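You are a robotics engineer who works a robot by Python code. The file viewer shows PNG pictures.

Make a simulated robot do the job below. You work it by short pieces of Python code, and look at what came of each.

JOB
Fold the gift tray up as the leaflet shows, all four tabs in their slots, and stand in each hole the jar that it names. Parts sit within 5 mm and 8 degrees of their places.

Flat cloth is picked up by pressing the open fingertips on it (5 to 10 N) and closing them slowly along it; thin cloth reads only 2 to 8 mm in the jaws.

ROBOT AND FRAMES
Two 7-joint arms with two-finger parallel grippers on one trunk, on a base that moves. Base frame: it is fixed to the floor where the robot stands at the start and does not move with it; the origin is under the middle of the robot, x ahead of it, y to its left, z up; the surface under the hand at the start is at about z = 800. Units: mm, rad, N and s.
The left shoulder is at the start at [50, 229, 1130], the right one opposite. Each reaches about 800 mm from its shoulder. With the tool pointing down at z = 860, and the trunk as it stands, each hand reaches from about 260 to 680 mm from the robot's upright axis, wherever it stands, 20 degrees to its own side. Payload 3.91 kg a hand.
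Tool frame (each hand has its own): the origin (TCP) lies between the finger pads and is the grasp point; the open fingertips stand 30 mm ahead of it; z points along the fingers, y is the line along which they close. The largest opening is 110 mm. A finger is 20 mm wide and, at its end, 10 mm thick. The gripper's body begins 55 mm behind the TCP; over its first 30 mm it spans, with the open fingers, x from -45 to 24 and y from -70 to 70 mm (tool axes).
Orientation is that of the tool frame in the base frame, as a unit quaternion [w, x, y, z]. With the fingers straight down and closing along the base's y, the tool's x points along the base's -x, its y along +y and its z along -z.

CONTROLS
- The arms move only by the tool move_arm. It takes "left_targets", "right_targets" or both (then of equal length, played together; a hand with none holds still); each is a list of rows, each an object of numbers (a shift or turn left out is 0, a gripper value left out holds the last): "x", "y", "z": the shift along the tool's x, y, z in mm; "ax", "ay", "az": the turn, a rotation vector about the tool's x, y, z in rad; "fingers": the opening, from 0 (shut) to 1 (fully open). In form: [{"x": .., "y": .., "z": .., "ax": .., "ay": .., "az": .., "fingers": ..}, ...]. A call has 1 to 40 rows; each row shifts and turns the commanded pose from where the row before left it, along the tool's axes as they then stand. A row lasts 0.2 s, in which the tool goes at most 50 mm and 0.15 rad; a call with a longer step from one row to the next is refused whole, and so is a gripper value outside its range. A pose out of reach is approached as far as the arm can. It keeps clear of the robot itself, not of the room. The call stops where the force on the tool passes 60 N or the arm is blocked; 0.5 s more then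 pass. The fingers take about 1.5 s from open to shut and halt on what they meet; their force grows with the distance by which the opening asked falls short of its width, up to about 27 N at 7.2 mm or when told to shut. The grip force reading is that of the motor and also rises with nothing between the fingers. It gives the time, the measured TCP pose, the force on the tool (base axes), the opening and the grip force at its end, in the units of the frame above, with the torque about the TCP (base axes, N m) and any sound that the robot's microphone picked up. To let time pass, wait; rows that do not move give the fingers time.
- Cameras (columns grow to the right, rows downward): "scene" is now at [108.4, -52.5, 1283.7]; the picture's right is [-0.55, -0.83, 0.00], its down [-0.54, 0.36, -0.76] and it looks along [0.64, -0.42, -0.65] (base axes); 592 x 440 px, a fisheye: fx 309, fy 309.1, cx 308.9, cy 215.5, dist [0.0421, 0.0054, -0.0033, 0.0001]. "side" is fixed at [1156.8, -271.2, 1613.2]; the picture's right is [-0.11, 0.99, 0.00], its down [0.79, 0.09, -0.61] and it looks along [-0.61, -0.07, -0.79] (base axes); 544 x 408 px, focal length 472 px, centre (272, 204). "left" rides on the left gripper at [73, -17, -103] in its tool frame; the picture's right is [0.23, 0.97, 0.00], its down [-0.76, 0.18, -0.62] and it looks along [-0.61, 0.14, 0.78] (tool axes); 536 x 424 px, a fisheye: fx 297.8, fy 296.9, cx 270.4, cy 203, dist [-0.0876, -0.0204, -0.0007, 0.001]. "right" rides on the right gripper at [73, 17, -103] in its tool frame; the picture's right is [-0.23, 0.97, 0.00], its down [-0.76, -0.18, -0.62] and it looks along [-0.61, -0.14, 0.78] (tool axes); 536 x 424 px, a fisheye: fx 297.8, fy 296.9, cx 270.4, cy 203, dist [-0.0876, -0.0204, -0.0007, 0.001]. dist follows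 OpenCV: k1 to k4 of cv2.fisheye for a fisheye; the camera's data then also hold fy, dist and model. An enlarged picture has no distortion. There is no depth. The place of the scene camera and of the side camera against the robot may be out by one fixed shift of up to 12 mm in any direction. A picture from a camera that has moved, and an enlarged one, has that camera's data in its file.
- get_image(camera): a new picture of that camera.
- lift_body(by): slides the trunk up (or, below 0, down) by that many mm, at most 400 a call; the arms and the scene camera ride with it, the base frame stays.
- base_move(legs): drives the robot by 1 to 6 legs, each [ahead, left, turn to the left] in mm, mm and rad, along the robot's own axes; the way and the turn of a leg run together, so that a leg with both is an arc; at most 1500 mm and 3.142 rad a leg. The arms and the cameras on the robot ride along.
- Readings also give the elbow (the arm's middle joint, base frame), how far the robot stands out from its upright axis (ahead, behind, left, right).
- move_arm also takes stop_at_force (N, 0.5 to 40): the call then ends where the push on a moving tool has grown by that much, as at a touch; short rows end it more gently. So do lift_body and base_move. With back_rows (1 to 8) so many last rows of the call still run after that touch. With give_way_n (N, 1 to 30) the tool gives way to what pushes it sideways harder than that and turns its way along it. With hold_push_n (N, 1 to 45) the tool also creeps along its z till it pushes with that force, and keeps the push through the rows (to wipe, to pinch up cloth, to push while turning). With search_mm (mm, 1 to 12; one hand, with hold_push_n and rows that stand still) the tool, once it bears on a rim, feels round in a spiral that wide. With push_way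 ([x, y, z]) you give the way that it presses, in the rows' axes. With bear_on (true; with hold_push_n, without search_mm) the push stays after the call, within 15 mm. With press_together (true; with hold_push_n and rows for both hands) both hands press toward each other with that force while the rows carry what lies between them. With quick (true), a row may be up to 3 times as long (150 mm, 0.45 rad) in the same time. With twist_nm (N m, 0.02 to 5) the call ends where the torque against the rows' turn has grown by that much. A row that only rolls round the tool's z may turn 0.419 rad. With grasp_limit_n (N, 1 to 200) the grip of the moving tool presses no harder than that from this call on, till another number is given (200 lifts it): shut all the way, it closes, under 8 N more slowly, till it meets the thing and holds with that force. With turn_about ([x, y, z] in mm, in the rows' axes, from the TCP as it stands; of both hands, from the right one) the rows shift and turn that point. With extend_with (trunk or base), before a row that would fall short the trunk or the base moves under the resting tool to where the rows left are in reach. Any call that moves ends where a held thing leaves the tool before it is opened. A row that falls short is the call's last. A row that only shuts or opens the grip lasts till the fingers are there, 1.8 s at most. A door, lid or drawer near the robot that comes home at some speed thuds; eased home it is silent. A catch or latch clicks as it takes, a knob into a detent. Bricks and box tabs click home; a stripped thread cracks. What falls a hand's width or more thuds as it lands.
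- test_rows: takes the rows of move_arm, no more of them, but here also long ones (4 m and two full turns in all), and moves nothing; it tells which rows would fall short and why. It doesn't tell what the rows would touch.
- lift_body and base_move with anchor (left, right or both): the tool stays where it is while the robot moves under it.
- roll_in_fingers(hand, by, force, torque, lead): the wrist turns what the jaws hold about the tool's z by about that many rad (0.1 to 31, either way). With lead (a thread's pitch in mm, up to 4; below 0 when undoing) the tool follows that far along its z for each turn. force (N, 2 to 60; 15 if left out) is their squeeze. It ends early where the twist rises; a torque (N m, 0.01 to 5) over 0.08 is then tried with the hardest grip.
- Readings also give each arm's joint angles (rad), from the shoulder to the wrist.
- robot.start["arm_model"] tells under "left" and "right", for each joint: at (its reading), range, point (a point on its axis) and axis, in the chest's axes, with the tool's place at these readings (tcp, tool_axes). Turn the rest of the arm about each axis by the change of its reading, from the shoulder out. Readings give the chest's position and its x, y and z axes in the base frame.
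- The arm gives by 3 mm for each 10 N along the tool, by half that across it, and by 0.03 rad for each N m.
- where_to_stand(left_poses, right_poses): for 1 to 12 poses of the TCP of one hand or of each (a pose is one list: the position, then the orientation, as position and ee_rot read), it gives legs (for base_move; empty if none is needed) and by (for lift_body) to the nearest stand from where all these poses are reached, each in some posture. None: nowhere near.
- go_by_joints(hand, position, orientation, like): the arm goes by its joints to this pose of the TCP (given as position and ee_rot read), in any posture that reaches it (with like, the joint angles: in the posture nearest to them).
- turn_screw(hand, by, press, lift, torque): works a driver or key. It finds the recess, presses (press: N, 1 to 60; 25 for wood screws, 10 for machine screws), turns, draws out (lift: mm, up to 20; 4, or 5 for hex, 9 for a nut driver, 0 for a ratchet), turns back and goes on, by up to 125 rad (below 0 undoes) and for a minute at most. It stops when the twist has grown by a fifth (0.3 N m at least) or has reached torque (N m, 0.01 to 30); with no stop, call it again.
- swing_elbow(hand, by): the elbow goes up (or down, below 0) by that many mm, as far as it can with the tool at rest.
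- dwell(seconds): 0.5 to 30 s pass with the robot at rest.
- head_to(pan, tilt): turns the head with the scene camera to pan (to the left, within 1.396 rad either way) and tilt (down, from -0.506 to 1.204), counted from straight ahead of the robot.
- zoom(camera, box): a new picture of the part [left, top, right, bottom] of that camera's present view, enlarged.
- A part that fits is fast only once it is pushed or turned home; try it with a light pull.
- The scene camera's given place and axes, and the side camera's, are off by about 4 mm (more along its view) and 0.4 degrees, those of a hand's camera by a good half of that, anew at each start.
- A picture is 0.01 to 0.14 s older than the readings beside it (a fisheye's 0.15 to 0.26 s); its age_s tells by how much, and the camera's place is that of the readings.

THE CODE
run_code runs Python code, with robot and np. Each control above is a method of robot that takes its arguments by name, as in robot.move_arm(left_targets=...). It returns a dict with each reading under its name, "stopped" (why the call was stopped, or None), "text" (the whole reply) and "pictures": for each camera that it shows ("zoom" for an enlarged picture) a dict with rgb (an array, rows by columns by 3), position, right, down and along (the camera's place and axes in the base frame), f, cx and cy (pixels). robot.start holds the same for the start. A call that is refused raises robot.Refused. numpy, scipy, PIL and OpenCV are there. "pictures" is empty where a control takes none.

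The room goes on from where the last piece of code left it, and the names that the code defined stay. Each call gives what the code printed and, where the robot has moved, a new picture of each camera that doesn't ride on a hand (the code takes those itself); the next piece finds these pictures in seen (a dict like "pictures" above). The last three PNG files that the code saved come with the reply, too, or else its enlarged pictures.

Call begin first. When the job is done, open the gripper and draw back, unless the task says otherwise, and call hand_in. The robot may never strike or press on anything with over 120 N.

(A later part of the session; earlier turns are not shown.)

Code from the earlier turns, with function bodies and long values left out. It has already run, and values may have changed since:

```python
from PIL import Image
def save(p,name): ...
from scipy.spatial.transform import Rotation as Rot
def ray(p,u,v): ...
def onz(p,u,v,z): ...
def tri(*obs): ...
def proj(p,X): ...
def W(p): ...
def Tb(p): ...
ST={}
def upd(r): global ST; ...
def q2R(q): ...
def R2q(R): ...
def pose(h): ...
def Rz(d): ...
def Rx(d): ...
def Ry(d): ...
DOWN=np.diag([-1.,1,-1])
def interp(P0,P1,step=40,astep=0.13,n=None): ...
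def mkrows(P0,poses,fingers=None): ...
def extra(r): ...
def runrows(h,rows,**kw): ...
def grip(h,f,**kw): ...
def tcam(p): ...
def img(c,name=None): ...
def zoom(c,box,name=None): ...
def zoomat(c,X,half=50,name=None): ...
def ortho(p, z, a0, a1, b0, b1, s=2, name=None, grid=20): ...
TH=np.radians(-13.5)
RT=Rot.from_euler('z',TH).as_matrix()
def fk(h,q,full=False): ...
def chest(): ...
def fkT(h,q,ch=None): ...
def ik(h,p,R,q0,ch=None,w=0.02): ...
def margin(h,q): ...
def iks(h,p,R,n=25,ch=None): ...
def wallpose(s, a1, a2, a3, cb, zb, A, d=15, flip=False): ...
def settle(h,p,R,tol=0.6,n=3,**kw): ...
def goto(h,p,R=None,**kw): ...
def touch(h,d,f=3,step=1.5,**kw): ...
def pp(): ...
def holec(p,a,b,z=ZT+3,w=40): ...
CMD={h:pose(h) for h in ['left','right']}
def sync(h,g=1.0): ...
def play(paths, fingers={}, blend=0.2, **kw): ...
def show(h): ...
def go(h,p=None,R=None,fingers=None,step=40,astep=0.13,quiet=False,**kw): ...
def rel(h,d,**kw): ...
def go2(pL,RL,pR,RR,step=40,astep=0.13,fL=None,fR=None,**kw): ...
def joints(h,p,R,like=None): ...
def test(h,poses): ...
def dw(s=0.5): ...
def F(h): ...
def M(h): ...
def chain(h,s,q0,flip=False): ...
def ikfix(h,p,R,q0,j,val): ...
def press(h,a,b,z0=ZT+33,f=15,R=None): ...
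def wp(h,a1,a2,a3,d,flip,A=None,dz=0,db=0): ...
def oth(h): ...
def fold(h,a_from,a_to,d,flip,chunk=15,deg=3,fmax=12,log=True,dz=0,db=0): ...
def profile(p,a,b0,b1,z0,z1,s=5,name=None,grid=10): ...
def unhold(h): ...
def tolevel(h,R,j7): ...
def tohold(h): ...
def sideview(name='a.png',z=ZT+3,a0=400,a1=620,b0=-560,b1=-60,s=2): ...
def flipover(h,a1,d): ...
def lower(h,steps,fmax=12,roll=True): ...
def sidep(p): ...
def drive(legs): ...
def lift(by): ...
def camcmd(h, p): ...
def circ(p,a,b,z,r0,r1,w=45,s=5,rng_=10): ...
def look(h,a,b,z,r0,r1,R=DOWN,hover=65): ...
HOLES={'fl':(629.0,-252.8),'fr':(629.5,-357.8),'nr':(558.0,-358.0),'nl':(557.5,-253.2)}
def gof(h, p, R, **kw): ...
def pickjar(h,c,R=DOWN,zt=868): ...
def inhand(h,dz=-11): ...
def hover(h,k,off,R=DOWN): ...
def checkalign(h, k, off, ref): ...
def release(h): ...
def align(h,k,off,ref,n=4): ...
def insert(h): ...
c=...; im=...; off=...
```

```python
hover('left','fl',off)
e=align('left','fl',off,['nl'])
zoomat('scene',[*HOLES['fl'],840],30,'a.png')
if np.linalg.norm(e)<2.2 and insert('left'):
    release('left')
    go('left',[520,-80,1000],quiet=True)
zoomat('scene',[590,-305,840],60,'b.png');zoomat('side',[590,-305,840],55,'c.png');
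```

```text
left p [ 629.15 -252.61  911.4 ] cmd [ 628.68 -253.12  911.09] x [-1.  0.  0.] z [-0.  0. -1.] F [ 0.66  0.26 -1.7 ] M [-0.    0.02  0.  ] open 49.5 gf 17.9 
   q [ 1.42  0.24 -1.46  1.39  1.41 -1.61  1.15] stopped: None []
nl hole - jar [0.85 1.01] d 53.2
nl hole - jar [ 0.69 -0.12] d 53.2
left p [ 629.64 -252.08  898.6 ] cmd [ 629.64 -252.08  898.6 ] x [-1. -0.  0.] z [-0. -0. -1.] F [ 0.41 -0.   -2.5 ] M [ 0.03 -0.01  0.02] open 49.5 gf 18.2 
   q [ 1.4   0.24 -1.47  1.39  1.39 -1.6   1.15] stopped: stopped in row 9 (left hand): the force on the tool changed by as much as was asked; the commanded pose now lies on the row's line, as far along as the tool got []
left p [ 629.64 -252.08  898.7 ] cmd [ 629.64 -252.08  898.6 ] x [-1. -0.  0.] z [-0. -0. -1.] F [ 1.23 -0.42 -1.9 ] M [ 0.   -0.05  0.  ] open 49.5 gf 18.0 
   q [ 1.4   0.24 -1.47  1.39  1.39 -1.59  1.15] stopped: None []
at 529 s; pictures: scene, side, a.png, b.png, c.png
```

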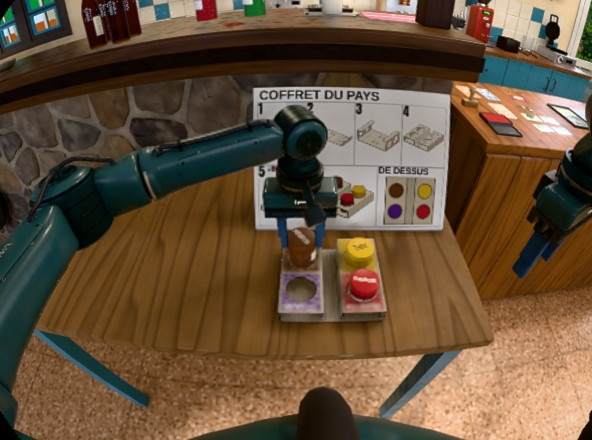

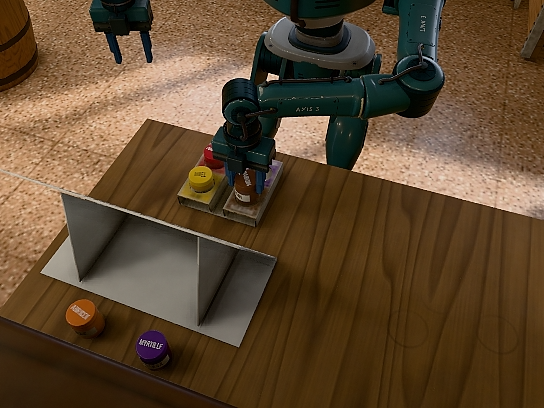

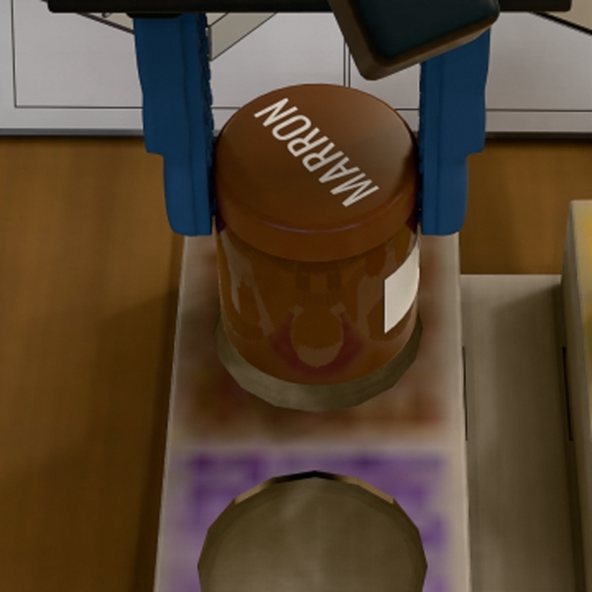

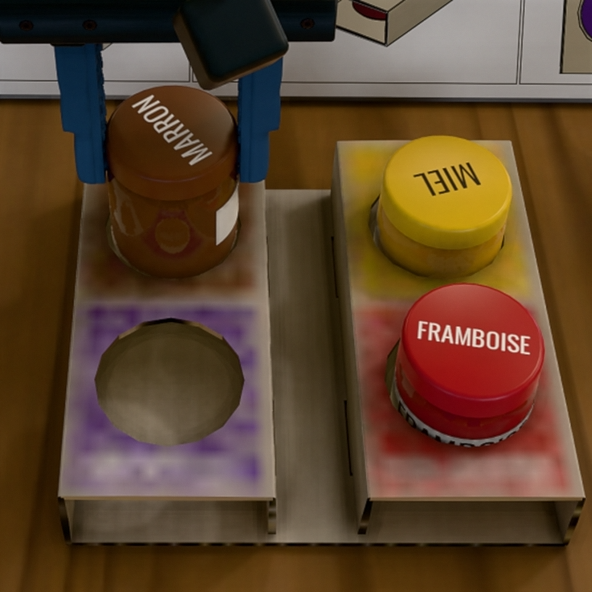

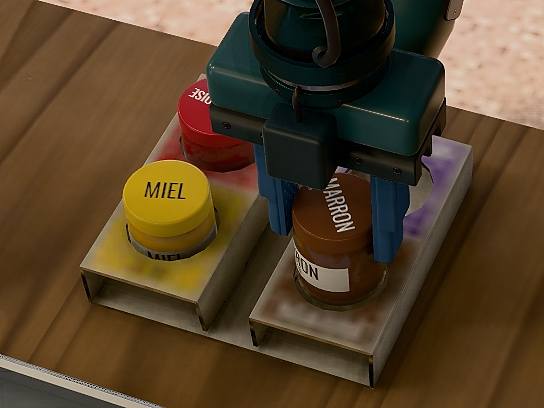

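```python
if insert('left'):
    release('left')
    go('left',[520,-80,1000],quiet=True)
zoomat('scene',[590,-305,840],60,'b.png');zoomat('side',[590,-305,840],55,'c.png');
```

```text
left p [ 628.09 -252.04  870.  ] cmd [ 628.09 -252.04  870.  ] x [-1. -0. -0.] z [ 0. -0. -1.] F [-0.14  0.58 -1.2 ] M [ 0.03 -0.03  0.01] open 49.5 gf 18.0 
   q [ 1.35  0.24 -1.49  1.37  1.35 -1.55  1.14] stopped: stopped in row 17 (left hand): the force on the tool changed by as much as was asked; the commanded pose now lies on the row's line, as far along as the tool got []
left p [ 628.07 -251.94  870.  ] cmd [ 628.09 -252.04  870.  ] x [-1. -0.  0.] z [-0. -0. -1.] F [ 0.44  0.72 -2.2 ] M [ 0.02 -0.06 -0.02] open 49.5 gf 18.3 
   q [ 1.35  0.24 -1.49  1.37  1.35 -1.55  1.14] stopped: None []
left p [ 630.13 -254.12  965.4 ] cmd [ 628.91 -252.87  963.36] x [-1. -0. -0.] z [ 0. -0. -1.] F [0.46 0.21 0.2 ] M [-0.01 -0.   -0.02] open 68.2 gf 0.0 
   q [ 1.48  0.23 -1.38  1.39  1.45 -1.72  1.16] stopped: None []
at 538 s; pictures: scene, side, b.png, c.png
```

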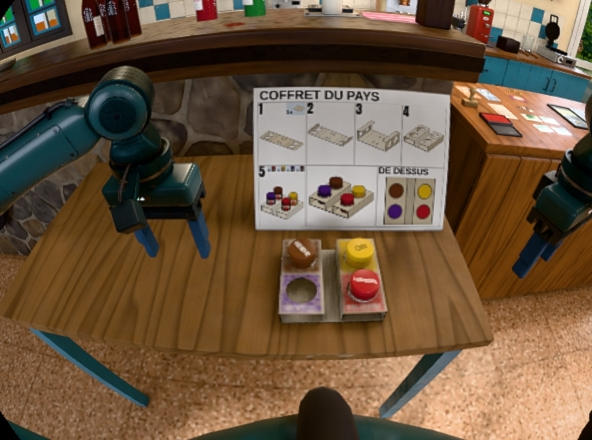

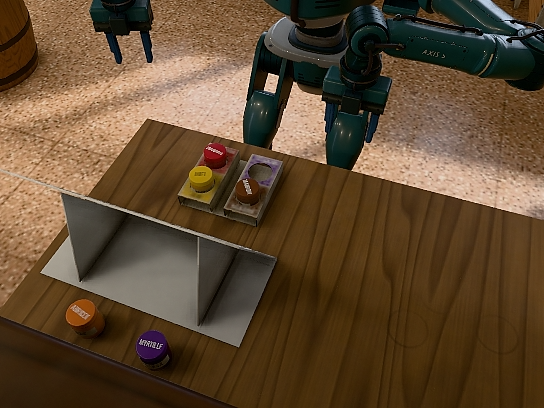

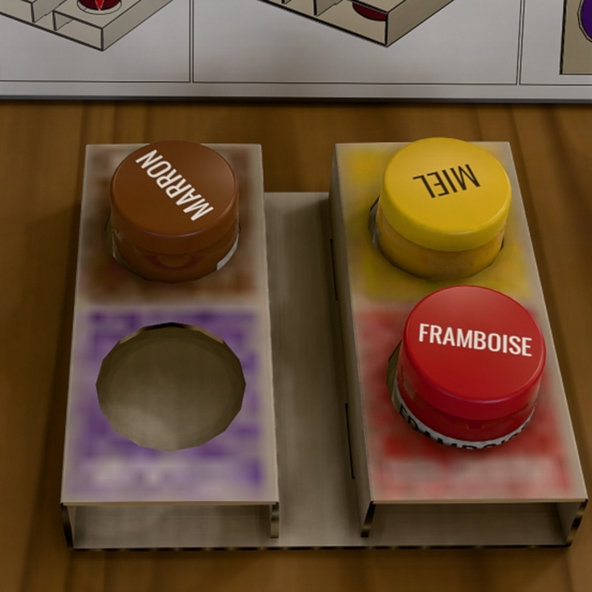

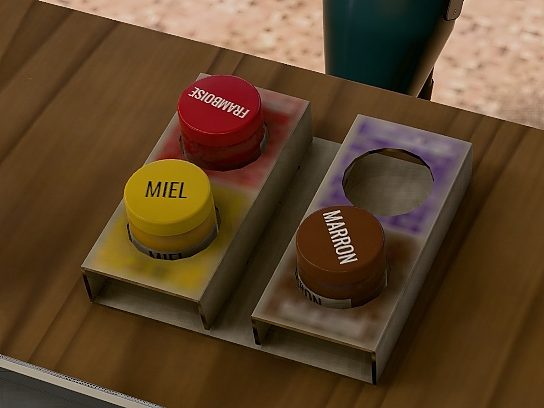

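```python
zs=sidep(zoom('side',[0,150,340,408]))
print('gusset L foot',onz(zs,315,277,803),'gusset R foot',onz(zs,127,207,803))
S2=sidep(img('side'))
for z in [1050,1100,1150,1200]: print(z,onz(S2,0,318,z),onz(S2,228,407,z))
upd(robot.head_to(pan=0.1,tilt=0.35))
sc=img('scene');zc=zoom('scene',[180,90,420,290],'a.png')
for z in [1100,1150,1200]:
    e=onz(S2,228,407,z);print(z,proj(zc,[e[0],-200,z]))
print(sc['position'])
```

```text
gusset L foot [ 911.84 -237.04  803.  ] gusset R foot [ 907.06 -490.99  803.  ]
1050 [1075.49 -405.67 1050.  ] [1076.95  -90.99 1050.  ]
1100 [1086.33 -369.2  1100.  ] [1087.67  -82.46 1100.  ]
1150 [1097.18 -332.74 1150.  ] [1098.38  -73.94 1150.  ]
1200 [1108.02 -296.28 1200.  ] [1109.1   -65.41 1200.  ]
1100 [[334.12 303.11]]
1150 [[335.05 261.08]]
1200 [[335.99 218.32]]
[ 267.27 -257.83 1325.  ]
at 540 s; pictures: scene, side, a.png
```

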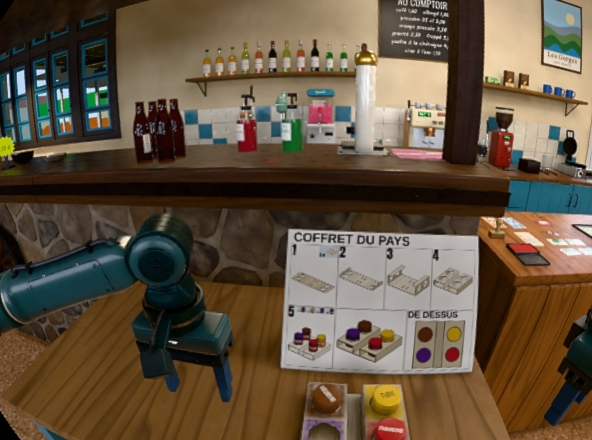

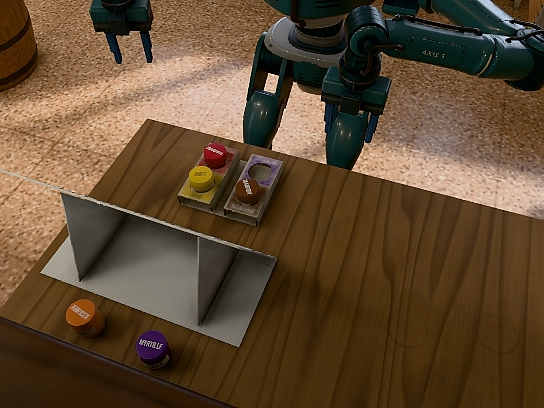

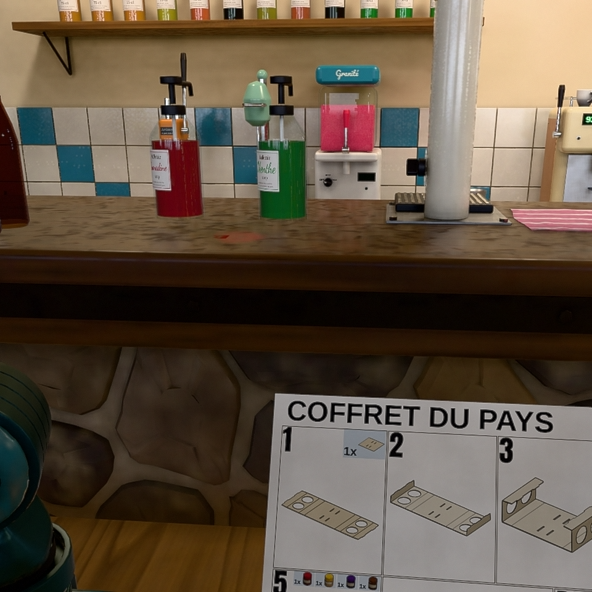

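```python
def sideR(phi,th):
    f,t=np.radians(phi),np.radians(th)
    z=np.array([np.cos(f)*np.cos(t),-np.sin(f)*np.cos(t),-np.sin(t)])
    x=np.array([0,0,1.])-z*z[2];x/=np.linalg.norm(x)
    return np.stack([x,np.cross(z,x),z],1)
JP=np.array([991.,-277,833]);RS=sideR(85,25)
G=JP-14*RS[:,2]
hd=np.array([np.cos(np.radians(85)),-np.sin(np.radians(85)),0])
poses=[(G,RS),(G+[0,0,30],RS),(G-hd*120+[0,0,30],RS),(G-hd*200+[0,0,40],RS)]
L=[[float(x) for x in W(p)]+R2q(RT@R) for p,R in poses]
r=robot.where_to_stand(left_poses=L);print(r['text'])
for hdg,a,b,z in [(-45,200,-100,1130),(-45,220,-100,1030),(-60,210,-80,1030),(-60,210,-80,1130),(-75,220,-50,1030),(-75,220,-50,1080),(-90,220,-50,1050)]:
    ch=(np.array([a,b,z]),Rz(hdg));out=[]
    for p,R in poses:
        q,e=ik('left',p,R,np.array([0.9,0.9,-1.2,0.8,-0.5,-1,-1.5]),ch);out.append((q,e))
    print(hdg,a,b,z,[round(e,3) for q,e in out],out[0][0],'elbow',fkT('left',out[0][0],ch)[2][3],'sh',fkT('left',out[0][0],ch)[2][1])
```

```text
legs: [[75.0, 150.0, 0.0], [0.0, 0.0, -1.047]]
by: -200.0
-45 200 -100 1130 [np.float64(0.113), np.float64(0.042), np.float64(0.001), np.float64(0.001)] [ 1.14  0.6  -1.21  0.14 -0.49  1.07 -1.74] elbow [ 683.47  -33.09 1024.87] sh [ 397.28   26.57 1130.  ]
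-45 220 -100 1030 [np.float64(0.001), np.float64(0.001), np.float64(0.001), np.float64(0.001)] [ 1.25  0.93 -1.35  0.77 -0.53  0.87 -1.42] elbow [720.53  59.14 970.88] sh [ 417.28   26.57 1030.  ]
-60 210 -80 1030 [np.float64(0.001), np.float64(0.001), np.float64(0.001), np.float64(0.001)] [ 0.99  1.33 -1.19  0.96 -0.39  0.81 -1.46] elbow [730.73  69.51 986.1 ] sh [ 433.32   -8.8  1030.  ]
-60 210 -80 1130 [np.float64(0.001), np.float64(0.001), np.float64(0.001), np.float64(0.001)] [ 0.79  1.13 -1.09  0.7  -0.27  0.86 -1.72] elbow [ 725.72   31.37 1033.03] sh [ 433.32   -8.8  1130.  ]
-75 220 -50 1030 [np.float64(0.001), np.float64(0.001), np.float64(0.001), np.float64(0.001)] [ 0.99  1.71 -1.54  1.14  0.15  0.74 -1.77] elbow [ 748.13   60.43 1043.77] sh [ 454.14  -39.03 1030.  ]
-75 220 -50 1080 [np.float64(0.001), np.float64(0.001), np.float64(0.001), np.float64(0.001)] [ 0.8   1.62 -1.52  1.05  0.39  0.77 -1.98] elbow [ 755.18   37.65 1077.71] sh [ 454.14  -39.03 1080.  ]
-90 220 -50 1050 [np.float64(0.001), np.float64(0.001), np.float64(0.001), np.float64(0.003)] [-0.03  1.86 -1.58  1.09 -1.8  -1.24  0.83] elbow [ 751.58 -102.   1120.37] sh [ 449. -100. 1050.]
at 540 s; pictures: scene, side
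```

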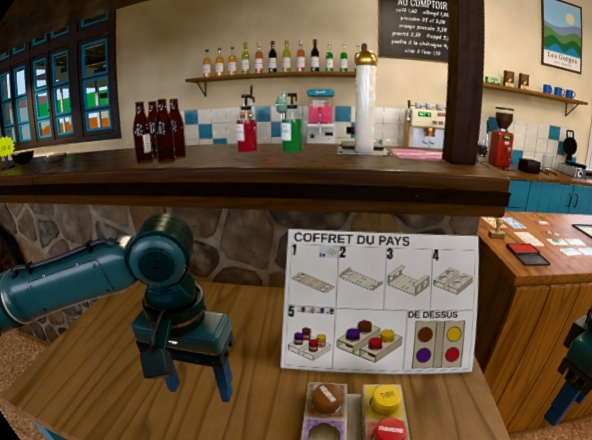

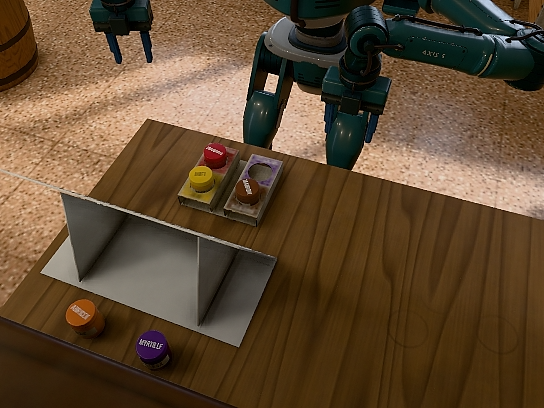

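```python
go('left',[480,-80,1060],DOWN,quiet=True)
drive([[0,195,0],[0,0,-1.047]])
def base_to(a,b,hdg):
    p=Tb(list(ST['robot x, y, heading'][:2])+[0]);h0=ST['robot x, y, heading'][2]-TH
    d=Rot.from_euler('z',-h0).apply([a-p[0],b-p[1],0]);legs=[[float(d[0]),float(d[1]),0.0]]
    dh=float(np.radians(hdg)-h0)
    if abs(dh)>0.03: legs.append([0,0,dh])
    drive(legs)
upd(robot.head_to(pan=1.0,tilt=0.6))
show('left');show('right')
```

```text
robot [132.5 -73.4   0. ] -59.95318933577154 None [] [392.0, 295.0, 529.0, 584.0]
left p [ 472.66 -274.14 1058.  ] cmd [ 472.66 -274.14 1057.9 ] x [-0.51  0.86 -0.  ] z [-0. -0. -1.] F [ 0.85 -0.1   0.2 ] M [ 0.02 -0.01  0.02] open 68.2 gf 0.1 
   q [ 1.71  0.93 -1.31  2.18  1.86 -1.82  1.31] stopped: None []
right p [  48.74 -519.17 1020.6 ] cmd [  48.77 -519.26 1020.6 ] x [-0.8  0.6  0. ] z [-0. -0. -1.] F [-0.15 -0.65 -0.4 ] M [ 0.02 -0.05  0.  ] open 54.8 gf 0.1 
   q [ 1.82  1.3  -1.57  2.2   1.77 -1.73  0.53] stopped: None []
at 548 s; pictures: scene, side
```

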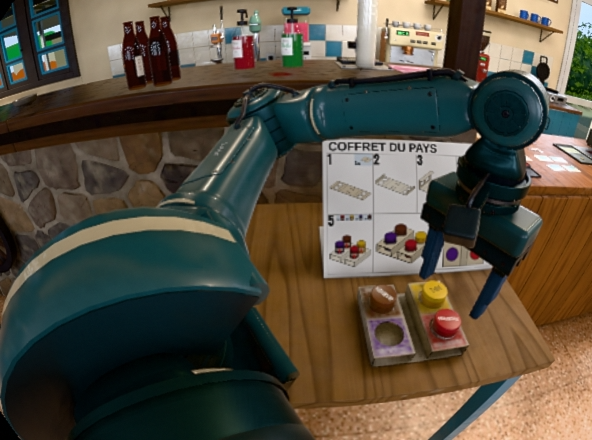

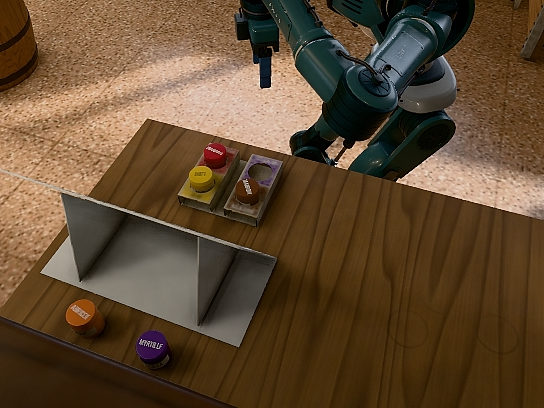

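```python
base_to(208,-72,-60)
lift(-60)
q=np.array([0.99,1.33,-1.19,0.96,-0.39,0.81,-1.46])
way=[(G,RS),(G-hd*120+[0,0,30],RS),(G-hd*200+[0,0,50],RS),(np.array([900,-40,930]),sideR(75,35)),(np.array([800,20,960]),sideR(60,50)),(np.array([720,50,1000]),sideR(45,70))]
for p,R in way:
    q,e=ik('left',p,R,q);print(p,q,round(e,3),'elbow',fkT('left',q)[2][3],'wrist',fkT('left',q)[2][5])
show('left');print(Tb(ST['left_elbow']))
```

```text
robot [210.24 -72.94   0.  ] -59.72400621771921 None [] [392.0, 295.0, 529.0, 584.0]
None [] [-295.0, 208.0] [ 210.65  -69.96 1076.4 ]
[ 989.89 -264.36  838.92] [ 0.91  1.23 -1.17  0.86 -0.33  0.8  -1.58] 0.0 elbow [ 731.53   59.32 1008.95] wrist [974.88 -92.8  919.21]
[ 979.44 -144.82  868.92] [ 0.8   1.56 -1.27  1.06 -0.01  0.9  -1.77] 0.0 elbow [ 711.52  140.72 1065.14] wrist [964.46  26.73 949.22]
[972.46 -65.12 888.92] [ 0.79  1.72 -1.4   1.07  0.16  1.04 -1.88] 0.0 elbow [ 693.23  171.63 1097.05] wrist [957.46 106.43 969.21]
[900 -40 930] [ 0.69  2.13 -1.35  1.66  0.15  0.67 -1.74] 0.0 elbow [ 624.79  217.54 1192.97] wrist [ 859.75  110.37 1038.95]
[800  20 960] [ 0.89  2.55 -1.39  2.13 -0.6   0.54 -0.89] 0.003 elbow [ 503.18  260.89 1233.6 ] wrist [ 739.26  125.79 1105.44]
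[ 720   50 1000] [ 1.48  2.55 -1.14  2.33 -1.28  1.44  0.09] 0.001 elbow [ 473.96  308.6  1107.14] wrist [ 674.15   95.91 1178.56]
left p [ 548.37 -272.52  999.8 ] cmd [ 548.37 -272.52  999.8 ] x [-0.51  0.86 -0.  ] z [-0. -0. -1.] F [-0.68 -0.16  0.2 ] M [ 0.02  0.01 -0.02] open 68.2 gf 0.0 
   q [ 1.71  0.93 -1.31  2.18  1.86 -1.82  1.31] stopped: None []
[ 735.75  -50.23 1106.8 ]
at 552 s; pictures: scene, side
```

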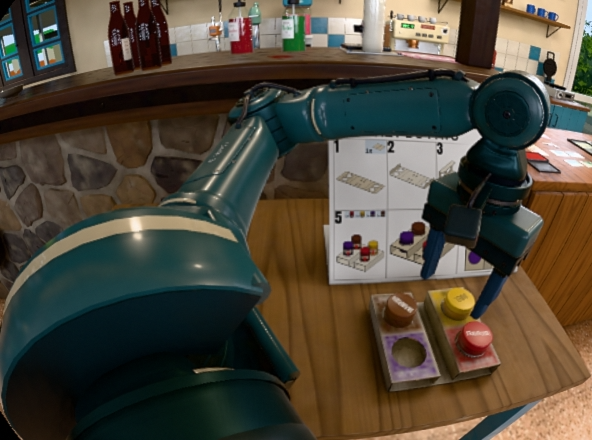

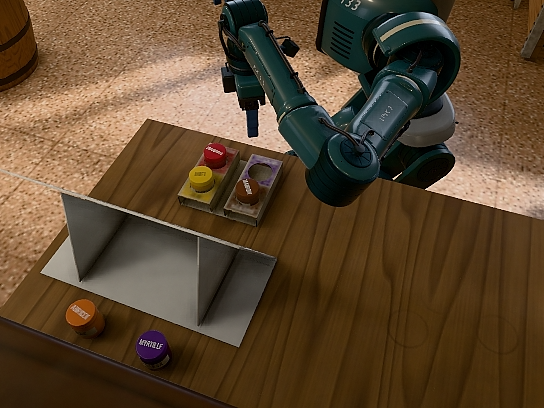

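```python
R0=Rz(-60)@DOWN
go('left',[520,-290,1020],R0,quiet=True)
joints('left',[520,-290,1020],R0,like=[1.7,0.9,-1.35,2.15,-1.3,1.8,-1.85])
def chainposes(P0,way,step=35,astep=0.1):
    out=[]
    for P in way:
        P=(np.array(P[0],float),P[1]);out+=interp(P0,P,step,astep);P0=P
    return out
wayA=[([680,-130,1000],Rz(-45)@DOWN),([800,-40,960],sideR(50,70))]
wayB=[([900,-40,930],sideR(75,38)),(G-hd*200+[0,0,50],RS)]
print(test('left',chainposes(CMD['left'],wayA+wayB+[(G-hd*120+[0,0,10],RS),(G,RS)],step=45,astep=0.14)))
```

```text
left p [ 519.65 -290.83 1020.1 ] cmd [ 520. -290. 1020.] x [-0.5   0.87  0.  ] z [ 0.  0. -1.] F [ 0.19 -0.37 -0.8 ] M [-0.    0.02  0.  ] open 68.2 gf 0.1 
   q [ 1.87  0.81 -1.44  2.12 -1.21  1.75 -1.79] stopped: None []
Traceback (most recent call last):
  File "code68", line 12, in <module>
    print(test('left',chainposes(CMD['left'],wayA+wayB+[(G-hd*120+[0,0,10],RS),(G,RS)],step=45,astep=0.14)))
          ~~~~^^^^^^^^^^^^^^^^^^^^^^^^^^^^^^^^^^^^^^^^^^^^^^^^^^^^^^^^^^^^^^^^^^^^^^^^^^^^^^^^^^^^^^^^^^^^^
  File "code18", line 39, in test
    def test(h,poses): return robot.test_rows(**{h+'_targets':mkrows(CMD[h],poses)})['text']
                              ~~~~~~~~~~~~~~~^^^^^^^^^^^^^^^^^^^^^^^^^^^^^^^^^^^^^^^
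Refused: the rows must be a list of 1 to 40 entries
at 559 s; pictures: scene, side
```

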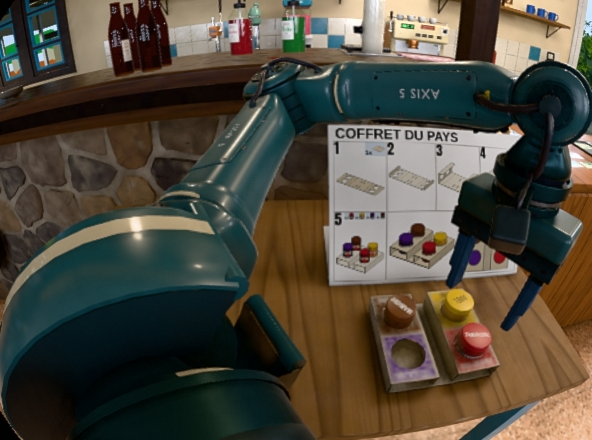

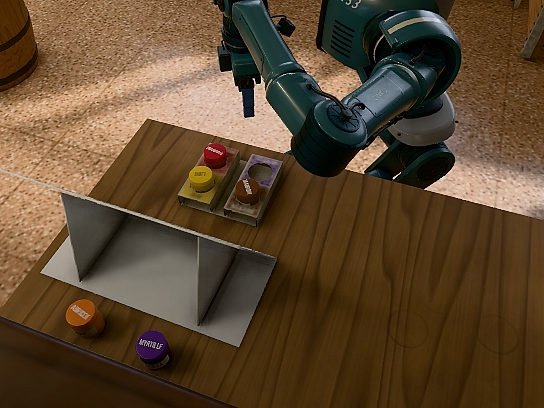

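```python
wayA=[([680,-130,1000],Rz(30)@DOWN),([780,-20,970],sideR(55,72))]
print(test('left',[(np.array(p,float),R) for p,R in wayA+wayB+[(G-hd*120+[0,0,10],RS),(G,RS)]]))
```

```text
every row is in reach
at 559 s; pictures: scene, side
```

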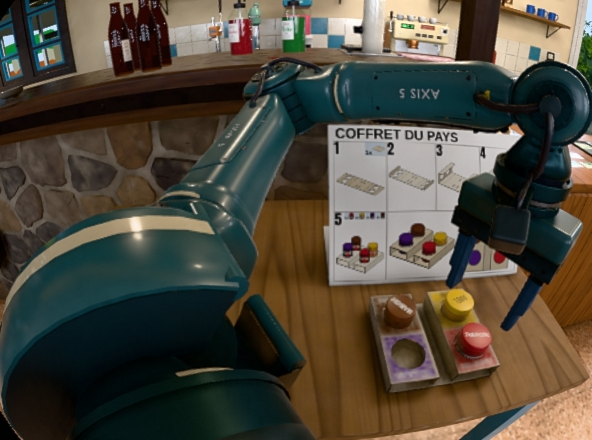

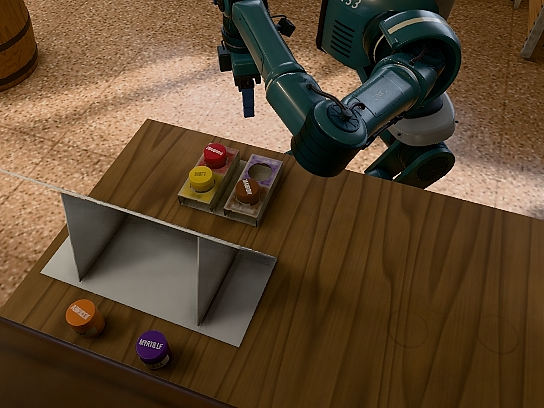

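```python
for p,R in wayA+wayB:
    r=go('left',p,R,fingers=0.75,step=30,astep=0.11,blend=0.3);print('elbow',Tb(ST['left_elbow']))
    if r['stopped'] or extra(r): break
dw(0.7)
pl=img('left','a.png');pz=zoomat('left',JP,60,'b.png')
```

```text
left p [ 679.71 -129.5  1000.6 ] cmd [ 679.91 -129.85 1000.18] x [-0.86 -0.5   0.  ] z [-0. -0. -1.] F [ 0.41 -0.42  0.1 ] M [ 0.   -0.01  0.01] open 82.5 gf 0.2 
   q [ 1.85  1.6  -1.42  2.24 -1.29  1.91 -0.89] stopped: None []
elbow [ 703.87  150.68 1085.1 ]
left p [782.37 -19.5  969.9 ] cmd [780.71 -19.85 969.97] x [ 0.54 -0.78  0.31] z [ 0.18 -0.26 -0.95] F [ 0.53 -0.49  0.  ] M [ 0.01 -0.03  0.01] open 82.5 gf 0.0 
   q [ 1.92  2.13 -1.5   2.16 -1.56  1.66  0.1 ] stopped: None []
elbow [ 596.8   260.41 1032.4 ]
left p [902.64 -38.96 930.  ] cmd [900.79 -39.69 930.  ] x [ 0.15 -0.59  0.79] z [ 0.21 -0.76 -0.61] F [-0.87  0.61  0.  ] M [-0.   -0.03  0.01] open 82.5 gf 0.1 
   q [ 2.23  2.16 -1.9   1.65 -1.27  1.16 -0.83] stopped: None []
elbow [603.29 241.1  979.6 ]
left p [971.84 -64.2  889.2 ] cmd [972.28 -64.85 889.  ] x [ 0.04 -0.42  0.91] z [ 0.08 -0.9  -0.42] F [0.18 0.97 0.  ] M [-0.01  0.01 -0.03] open 82.5 gf 0.0 
   q [ 2.68  1.97 -2.43  1.05 -0.87  1.22 -1.4 ] stopped: None []
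elbow [667.67 177.67 976.1 ]
at 570 s; pictures: scene, side, a.png, b.png
```

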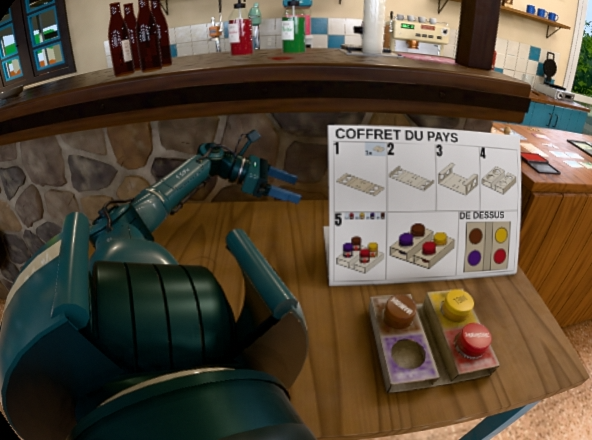

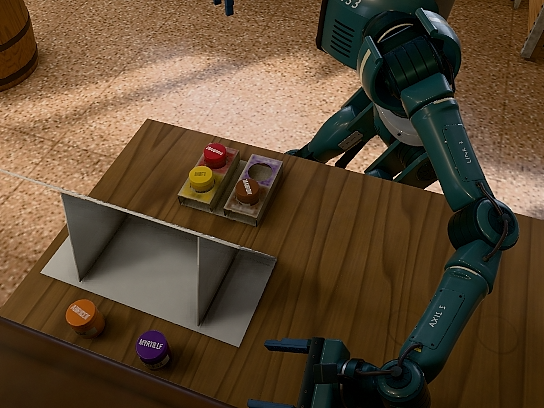

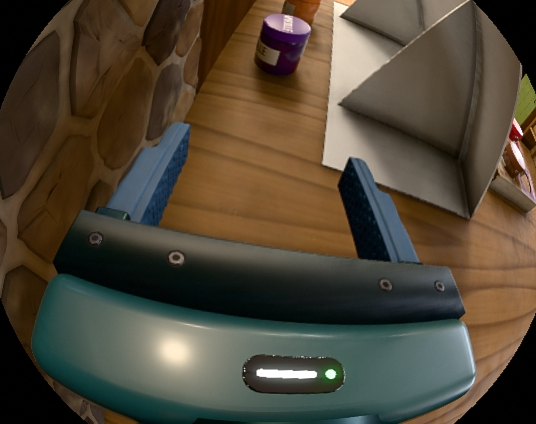

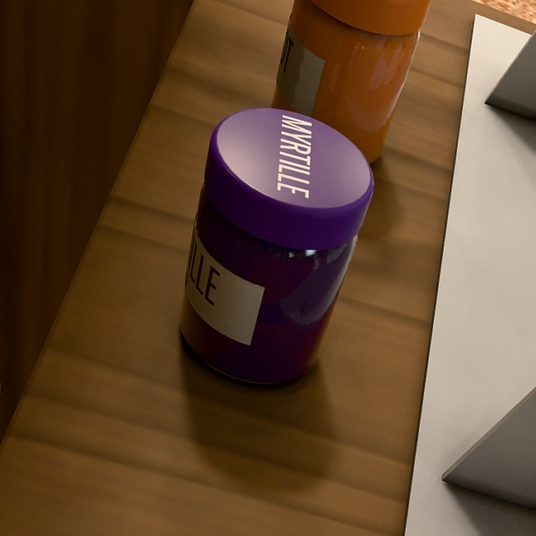

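```python
c,d,im=circ(pz,991,-277,857,23.5,25.5);print(c,d)
print('gusset foot',onz(pz,442,479,803))
JP=np.array([c[0],c[1],833.]);G=JP-14*RS[:,2]
go('left',G-hd*90+[0,0,12],RS,step=15,stop_at_force=6,blend=0.3);print('elbow',Tb(ST['left_elbow']));dw(0.7)
pz=zoomat('left',JP+[0,0,20],90,'b.png')
c,d,im2=circ(pz,*c,857,23.5,25.5);print(c,d)
Image.fromarray(np.hstack([im,im2])).save('a.png')
print(test('left',[(G-hd*40,RS),(G,RS),(G+[0,0,30],RS)]))
```

```text
[ 988.2 -283.8] 47.8
gusset foot [ 913.84 -235.3   803.  ]
left p [ 978.3  -182.77  852.1 ] cmd [ 978.96 -181.88  851.27] x [ 0.04 -0.42  0.91] z [ 0.07 -0.9  -0.42] F [-0.26  0.25 -0.3 ] M [-0.01 -0.04  0.02] open 82.5 gf 0.1 
   q [ 0.73  1.46 -1.15  1.03 -0.1   0.84 -1.72] stopped: None []
elbow [ 718.5  121.9 1044.2]
[ 989. -283.] 47.4
every row is in reach
at 579 s; pictures: scene, side, b.png, a.png
```

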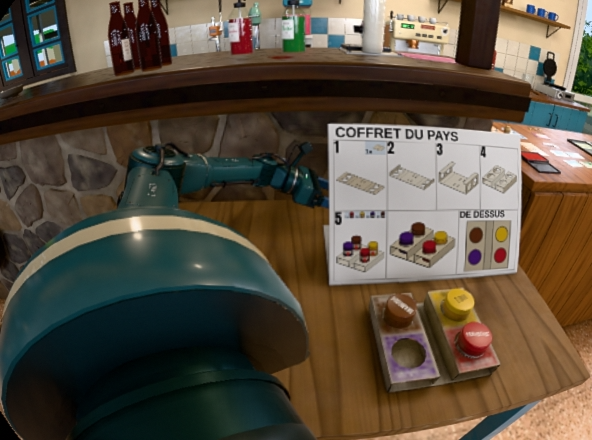

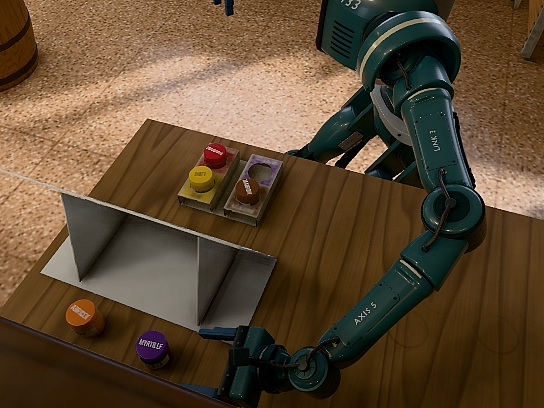

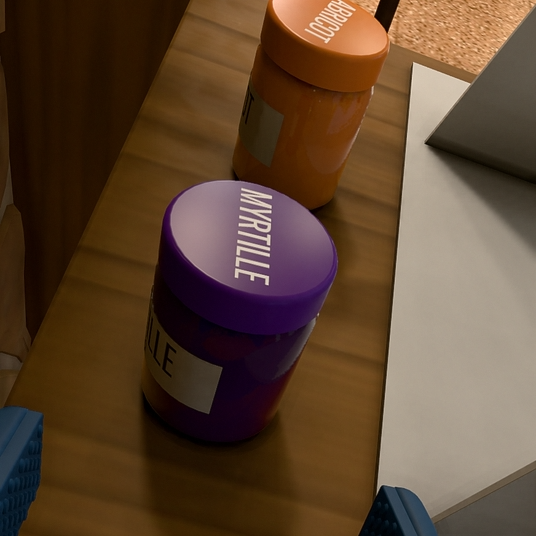

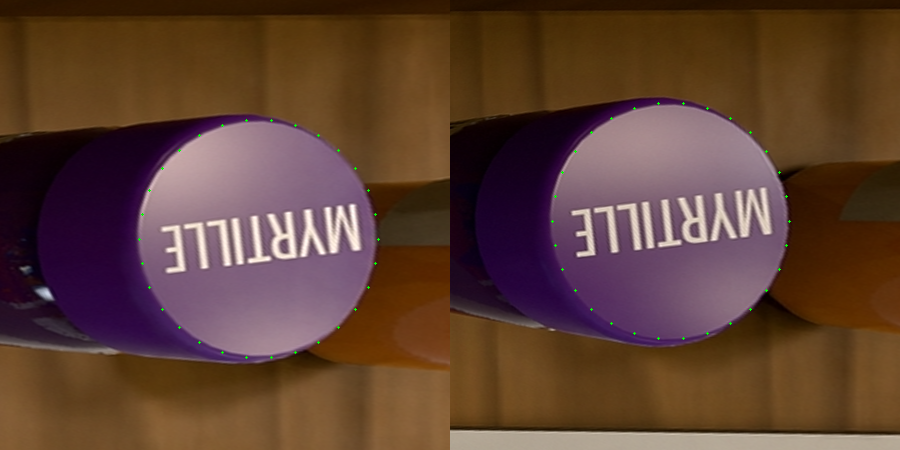

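```python
RS=sideR(89,25);hd=np.array([np.cos(np.radians(89)),-np.sin(np.radians(89)),0])
JP=np.array([989.,-280.5,834.]);G=JP-14*RS[:,2]
print(test('left',[(G-hd*80,RS),(G,RS),(G+[0,0,30],RS)]))
go('left',G-hd*75+[0,0,3],RS,step=8,astep=0.03,stop_at_force=6,blend=0.3)
r=go('left',G,RS,step=6,stop_at_force=5,blend=0.2);dw(0.7);print('elbow',Tb(ST['left_elbow']))
pz=zoomat('left',JP+[0,0,20],110,'b.png');zoomat('side',JP+[0,40,20],70,'a.png')
c,d,im2=circ(pz,*JP[:2],857,23.5,25.5);print(c,d,'grasp point',pose('left')[0]+14*pose('left')[1][:,2])
```

```text
every row is in reach
left p [ 986.08 -193.35  842.  ] cmd [ 987.05 -192.98  842.64] x [ 0.01 -0.42  0.91] z [ 0.02 -0.91 -0.42] F [ 1.07 -0.16  0.  ] M [-0.03  0.    0.  ] open 82.5 gf 0.1 
   q [ 0.79  1.35 -1.14  0.86 -0.2   0.97 -1.71] stopped: None []
left p [ 986.96 -267.69  838.7 ] cmd [ 988.42 -267.79  839.67] x [ 0.01 -0.43  0.9 ] z [ 0.01 -0.9  -0.43] F [-0.15 -0.24 -0.7 ] M [-0.    0.02  0.02] open 82.5 gf 0.1 
   q [ 0.94  1.18 -1.16  0.74 -0.37  0.93 -1.61] stopped: None []
elbow [ 731.93   38.94 1004.1 ]
[ 986.8 -282.3] 49.0 grasp point [ 987.06 -280.48  832.54]
at 584 s; pictures: scene, side, b.png, a.png
```

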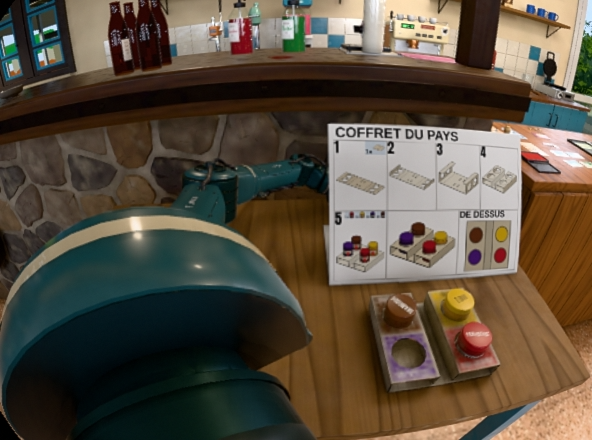

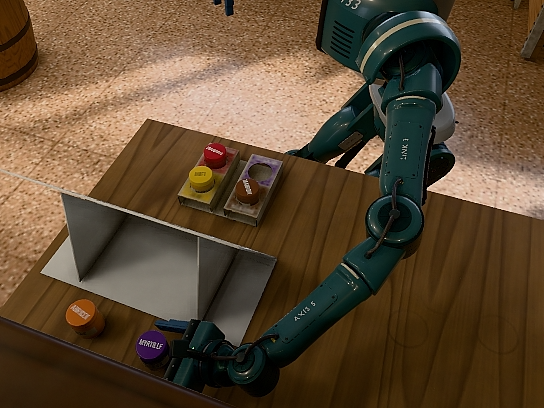

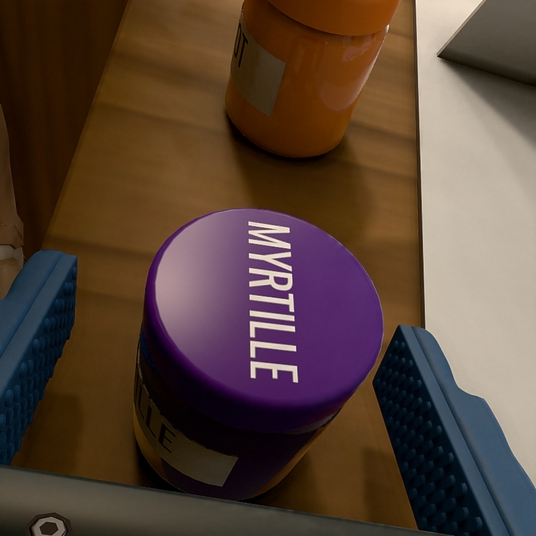

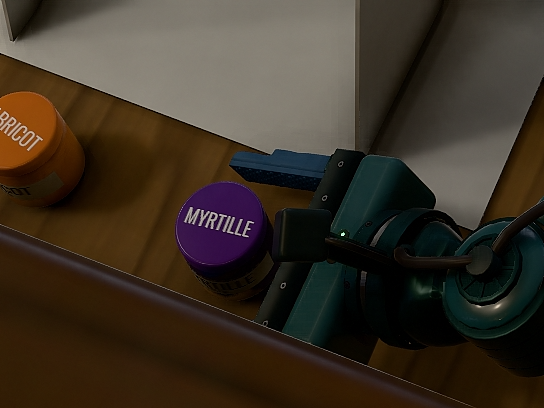

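```python
grip('left',0,grasp_limit_n=25);dw();show('left')
zgrip=pose('left')[0][2]
rel('left',[2,3,20],step=4,blend=0,quiet=True);dw();show('left')
go('left',CMD['left'][0]-hd*110+[0,0,10],RS,step=12,blend=0.2)
go('left',CMD['left'][0]-hd*110+[-20,0,10],RS,step=15,blend=0.2);print('elbow',Tb(ST['left_elbow']))
img('left','a.png');
```

```text
left p [ 987.37 -267.7   838.6 ] cmd [ 988.42 -267.79  839.67] x [ 0.01 -0.43  0.9 ] z [ 0.01 -0.9  -0.43] F [-1.16  0.54  0.2 ] M [-0.02 -0.04 -0.01] open 49.3 gf 27.0 
   q [ 0.94  1.17 -1.15  0.74 -0.37  0.93 -1.61] stopped: None []
left p [ 990.94 -264.58  856.8 ] cmd [ 990.42 -264.79  859.67] x [ 0.01 -0.43  0.9 ] z [ 0.01 -0.9  -0.43] F [ 0.27  0.17 -1.2 ] M [0.03 0.01 0.05] open 49.3 gf 27.0 
   q [ 0.98  1.2  -1.16  0.77 -0.41  0.94 -1.56] stopped: None []
left p [ 988.91 -158.01  871.2 ] cmd [ 988.58 -155.45  869.98] x [ 0.01 -0.42  0.91] z [ 0.01 -0.91 -0.42] F [ 0.02 -0.1  -2.4 ] M [ 0.01 -0.02 -0.02] open 49.3 gf 26.6 
   q [ 0.76  1.45 -1.11  0.89 -0.18  1.03 -1.7 ] stopped: None []
left p [965.98 -44.94 881.1 ] cmd [966.52 -45.36 880.2 ] x [ 0.01 -0.43  0.9 ] z [ 0.01 -0.9  -0.43] F [ 0.1   0.02 -1.9 ] M [ 0.01 -0.04  0.  ] open 49.3 gf 26.6 
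   q [ 0.56  1.69 -1.28  0.97  0.24  1.19 -1.97] stopped: None []
elbow [ 698.45  161.72 1097.  ]
at 592 s; pictures: scene, side, a.png
```

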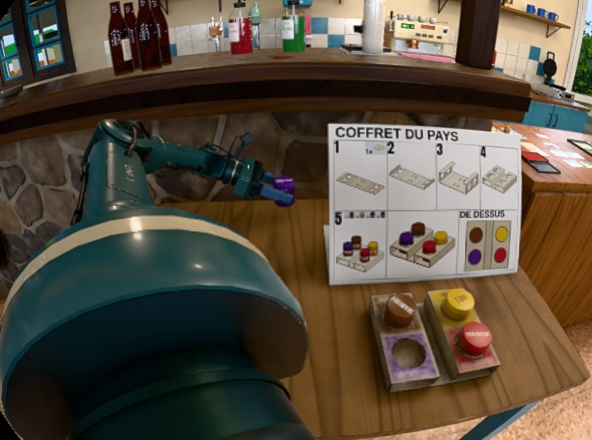

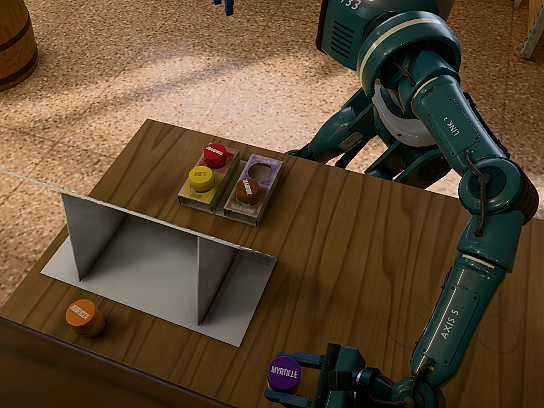

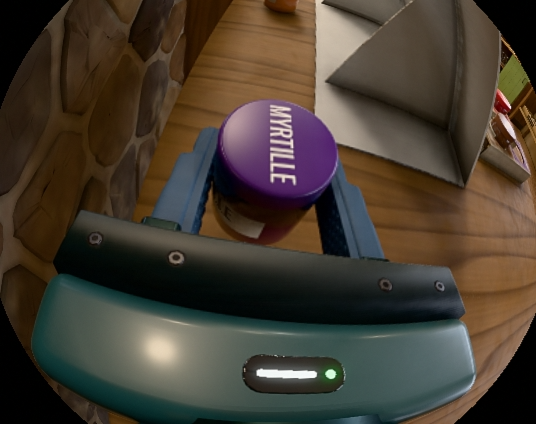

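```python
RP=sideR(80,25)
print(test('left',[(np.array([810,-25,880.]),RP),(np.array([810,-25,836.]),RP)]))
go('left',[810,-25,880],RP,step=20,astep=0.05,blend=0.3);print('elbow',Tb(ST['left_elbow']))
go('left',[810,-25,850],RP,step=8,blend=0.3,quiet=True);dw()
go('left',[810,-25,832],RP,step=1.5,stop_at_force=3.5,blend=0);dw();show('left');print('elbow',Tb(ST['left_elbow']))
zoomat('side',[812,-40,830],45,'a.png');
```

```text
every row is in reach
left p [809.71 -23.73 879.7 ] cmd [809.91 -24.62 879.91] x [ 0.07 -0.42  0.91] z [ 0.16 -0.89 -0.42] F [ 0.89 -0.3  -1.7 ] M [-0.01  0.01  0.02] open 49.3 gf 26.8 
   q [ 0.71  2.16 -1.7   1.87  0.66  0.8  -2.48] stopped: None []
elbow [ 616.6   227.63 1196.4 ]
left p [810.23 -25.46 838.3 ] cmd [810.23 -25.46 838.3 ] x [ 0.07 -0.42  0.91] z [ 0.16 -0.89 -0.42] F [-0.03 -0.32  0.2 ] M [ 0.01  0.08 -0.01] open 49.3 gf 27.3 
   q [ 0.76  2.08 -1.79  1.82  0.69  0.79 -2.55] stopped: stopped in row 10 (left hand): the force on the tool changed by as much as was asked; the commanded pose now lies on the row's line, as far along as the tool got []
left p [810.23 -25.46 838.3 ] cmd [810.23 -25.46 838.3 ] x [ 0.07 -0.42  0.91] z [ 0.16 -0.89 -0.42] F [ 0.12 -0.49  1.3 ] M [0.   0.03 0.  ] open 49.3 gf 26.6 
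   q [ 0.76  2.07 -1.79  1.82  0.69  0.79 -2.55] stopped: None []
elbow [ 631.75  224.89 1163.5 ]
at 599 s; pictures: scene, side, a.png
```

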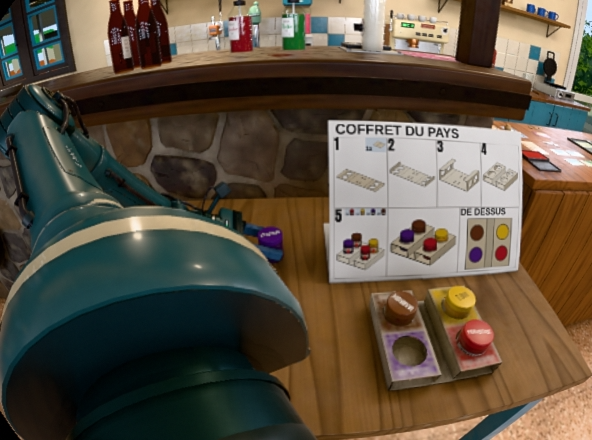

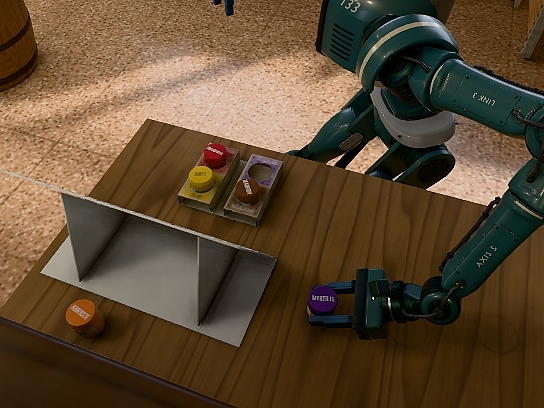

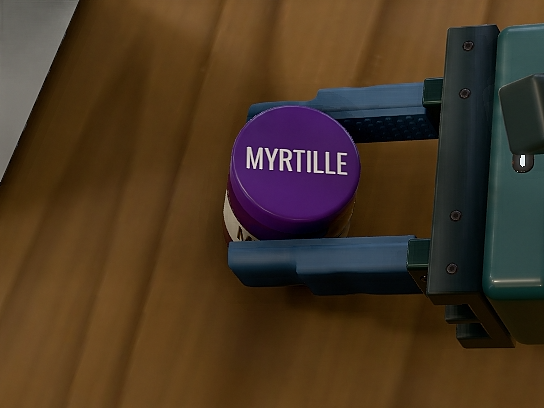

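```python
grip('left',0.8);dw()
print(test('left',[(np.array([805,-10,930.]),RP),(np.array([800,-20,950.]),sideR(100,75)),(np.array([810,-39,950.]),DOWN),(np.array([812,-39,868.]),DOWN)]))
rel('left',[0,0,45],step=10,quiet=True)
go('left',[805,-10,930],RP,quiet=True)
go('left',[800,-20,950],sideR(100,75),astep=0.1,fingers=1.0);print('elbow',Tb(ST['left_elbow']))
go('left',[810,-39,950],DOWN,astep=0.1,blend=0.4);print('elbow',Tb(ST['left_elbow']))
c,im=look('left',812,-39,857,23.5,25.5);Image.fromarray(im).save('a.png')
```

```text
every row is in reach
left p [799.32 -22.42 951.  ] cmd [799.86 -20.48 950.2 ] x [-0.16 -0.95  0.26] z [-0.04 -0.25 -0.97] F [-0.08 -0.53  0.4 ] M [ 0.02 -0.01  0.  ] open 109.9 gf 0.0 
   q [ 0.08  2.57 -0.98  1.93 -0.17  0.81 -1.61] stopped: None []
elbow [ 586.03   99.66 1321.2 ]
left p [811.34 -38.66 949.1 ] cmd [810.54 -38.87 949.64] x [-1. -0.  0.] z [-0. -0. -1.] F [ 0.24 -0.15 -0.2 ] M [-0.02  0.03 -0.02] open 109.9 gf 0.0 
   q [ 0.32  2.27 -0.71  1.9  -0.98  1.14 -2.26] stopped: None []
elbow [ 621.96  165.88 1256.9 ]
circle [814.4 -36.6] d 49.4 by reading [814.2 -37. ] read-cmd [-0.81 -0.56  1.62]
at 610 s; pictures: scene, side, a.png
```

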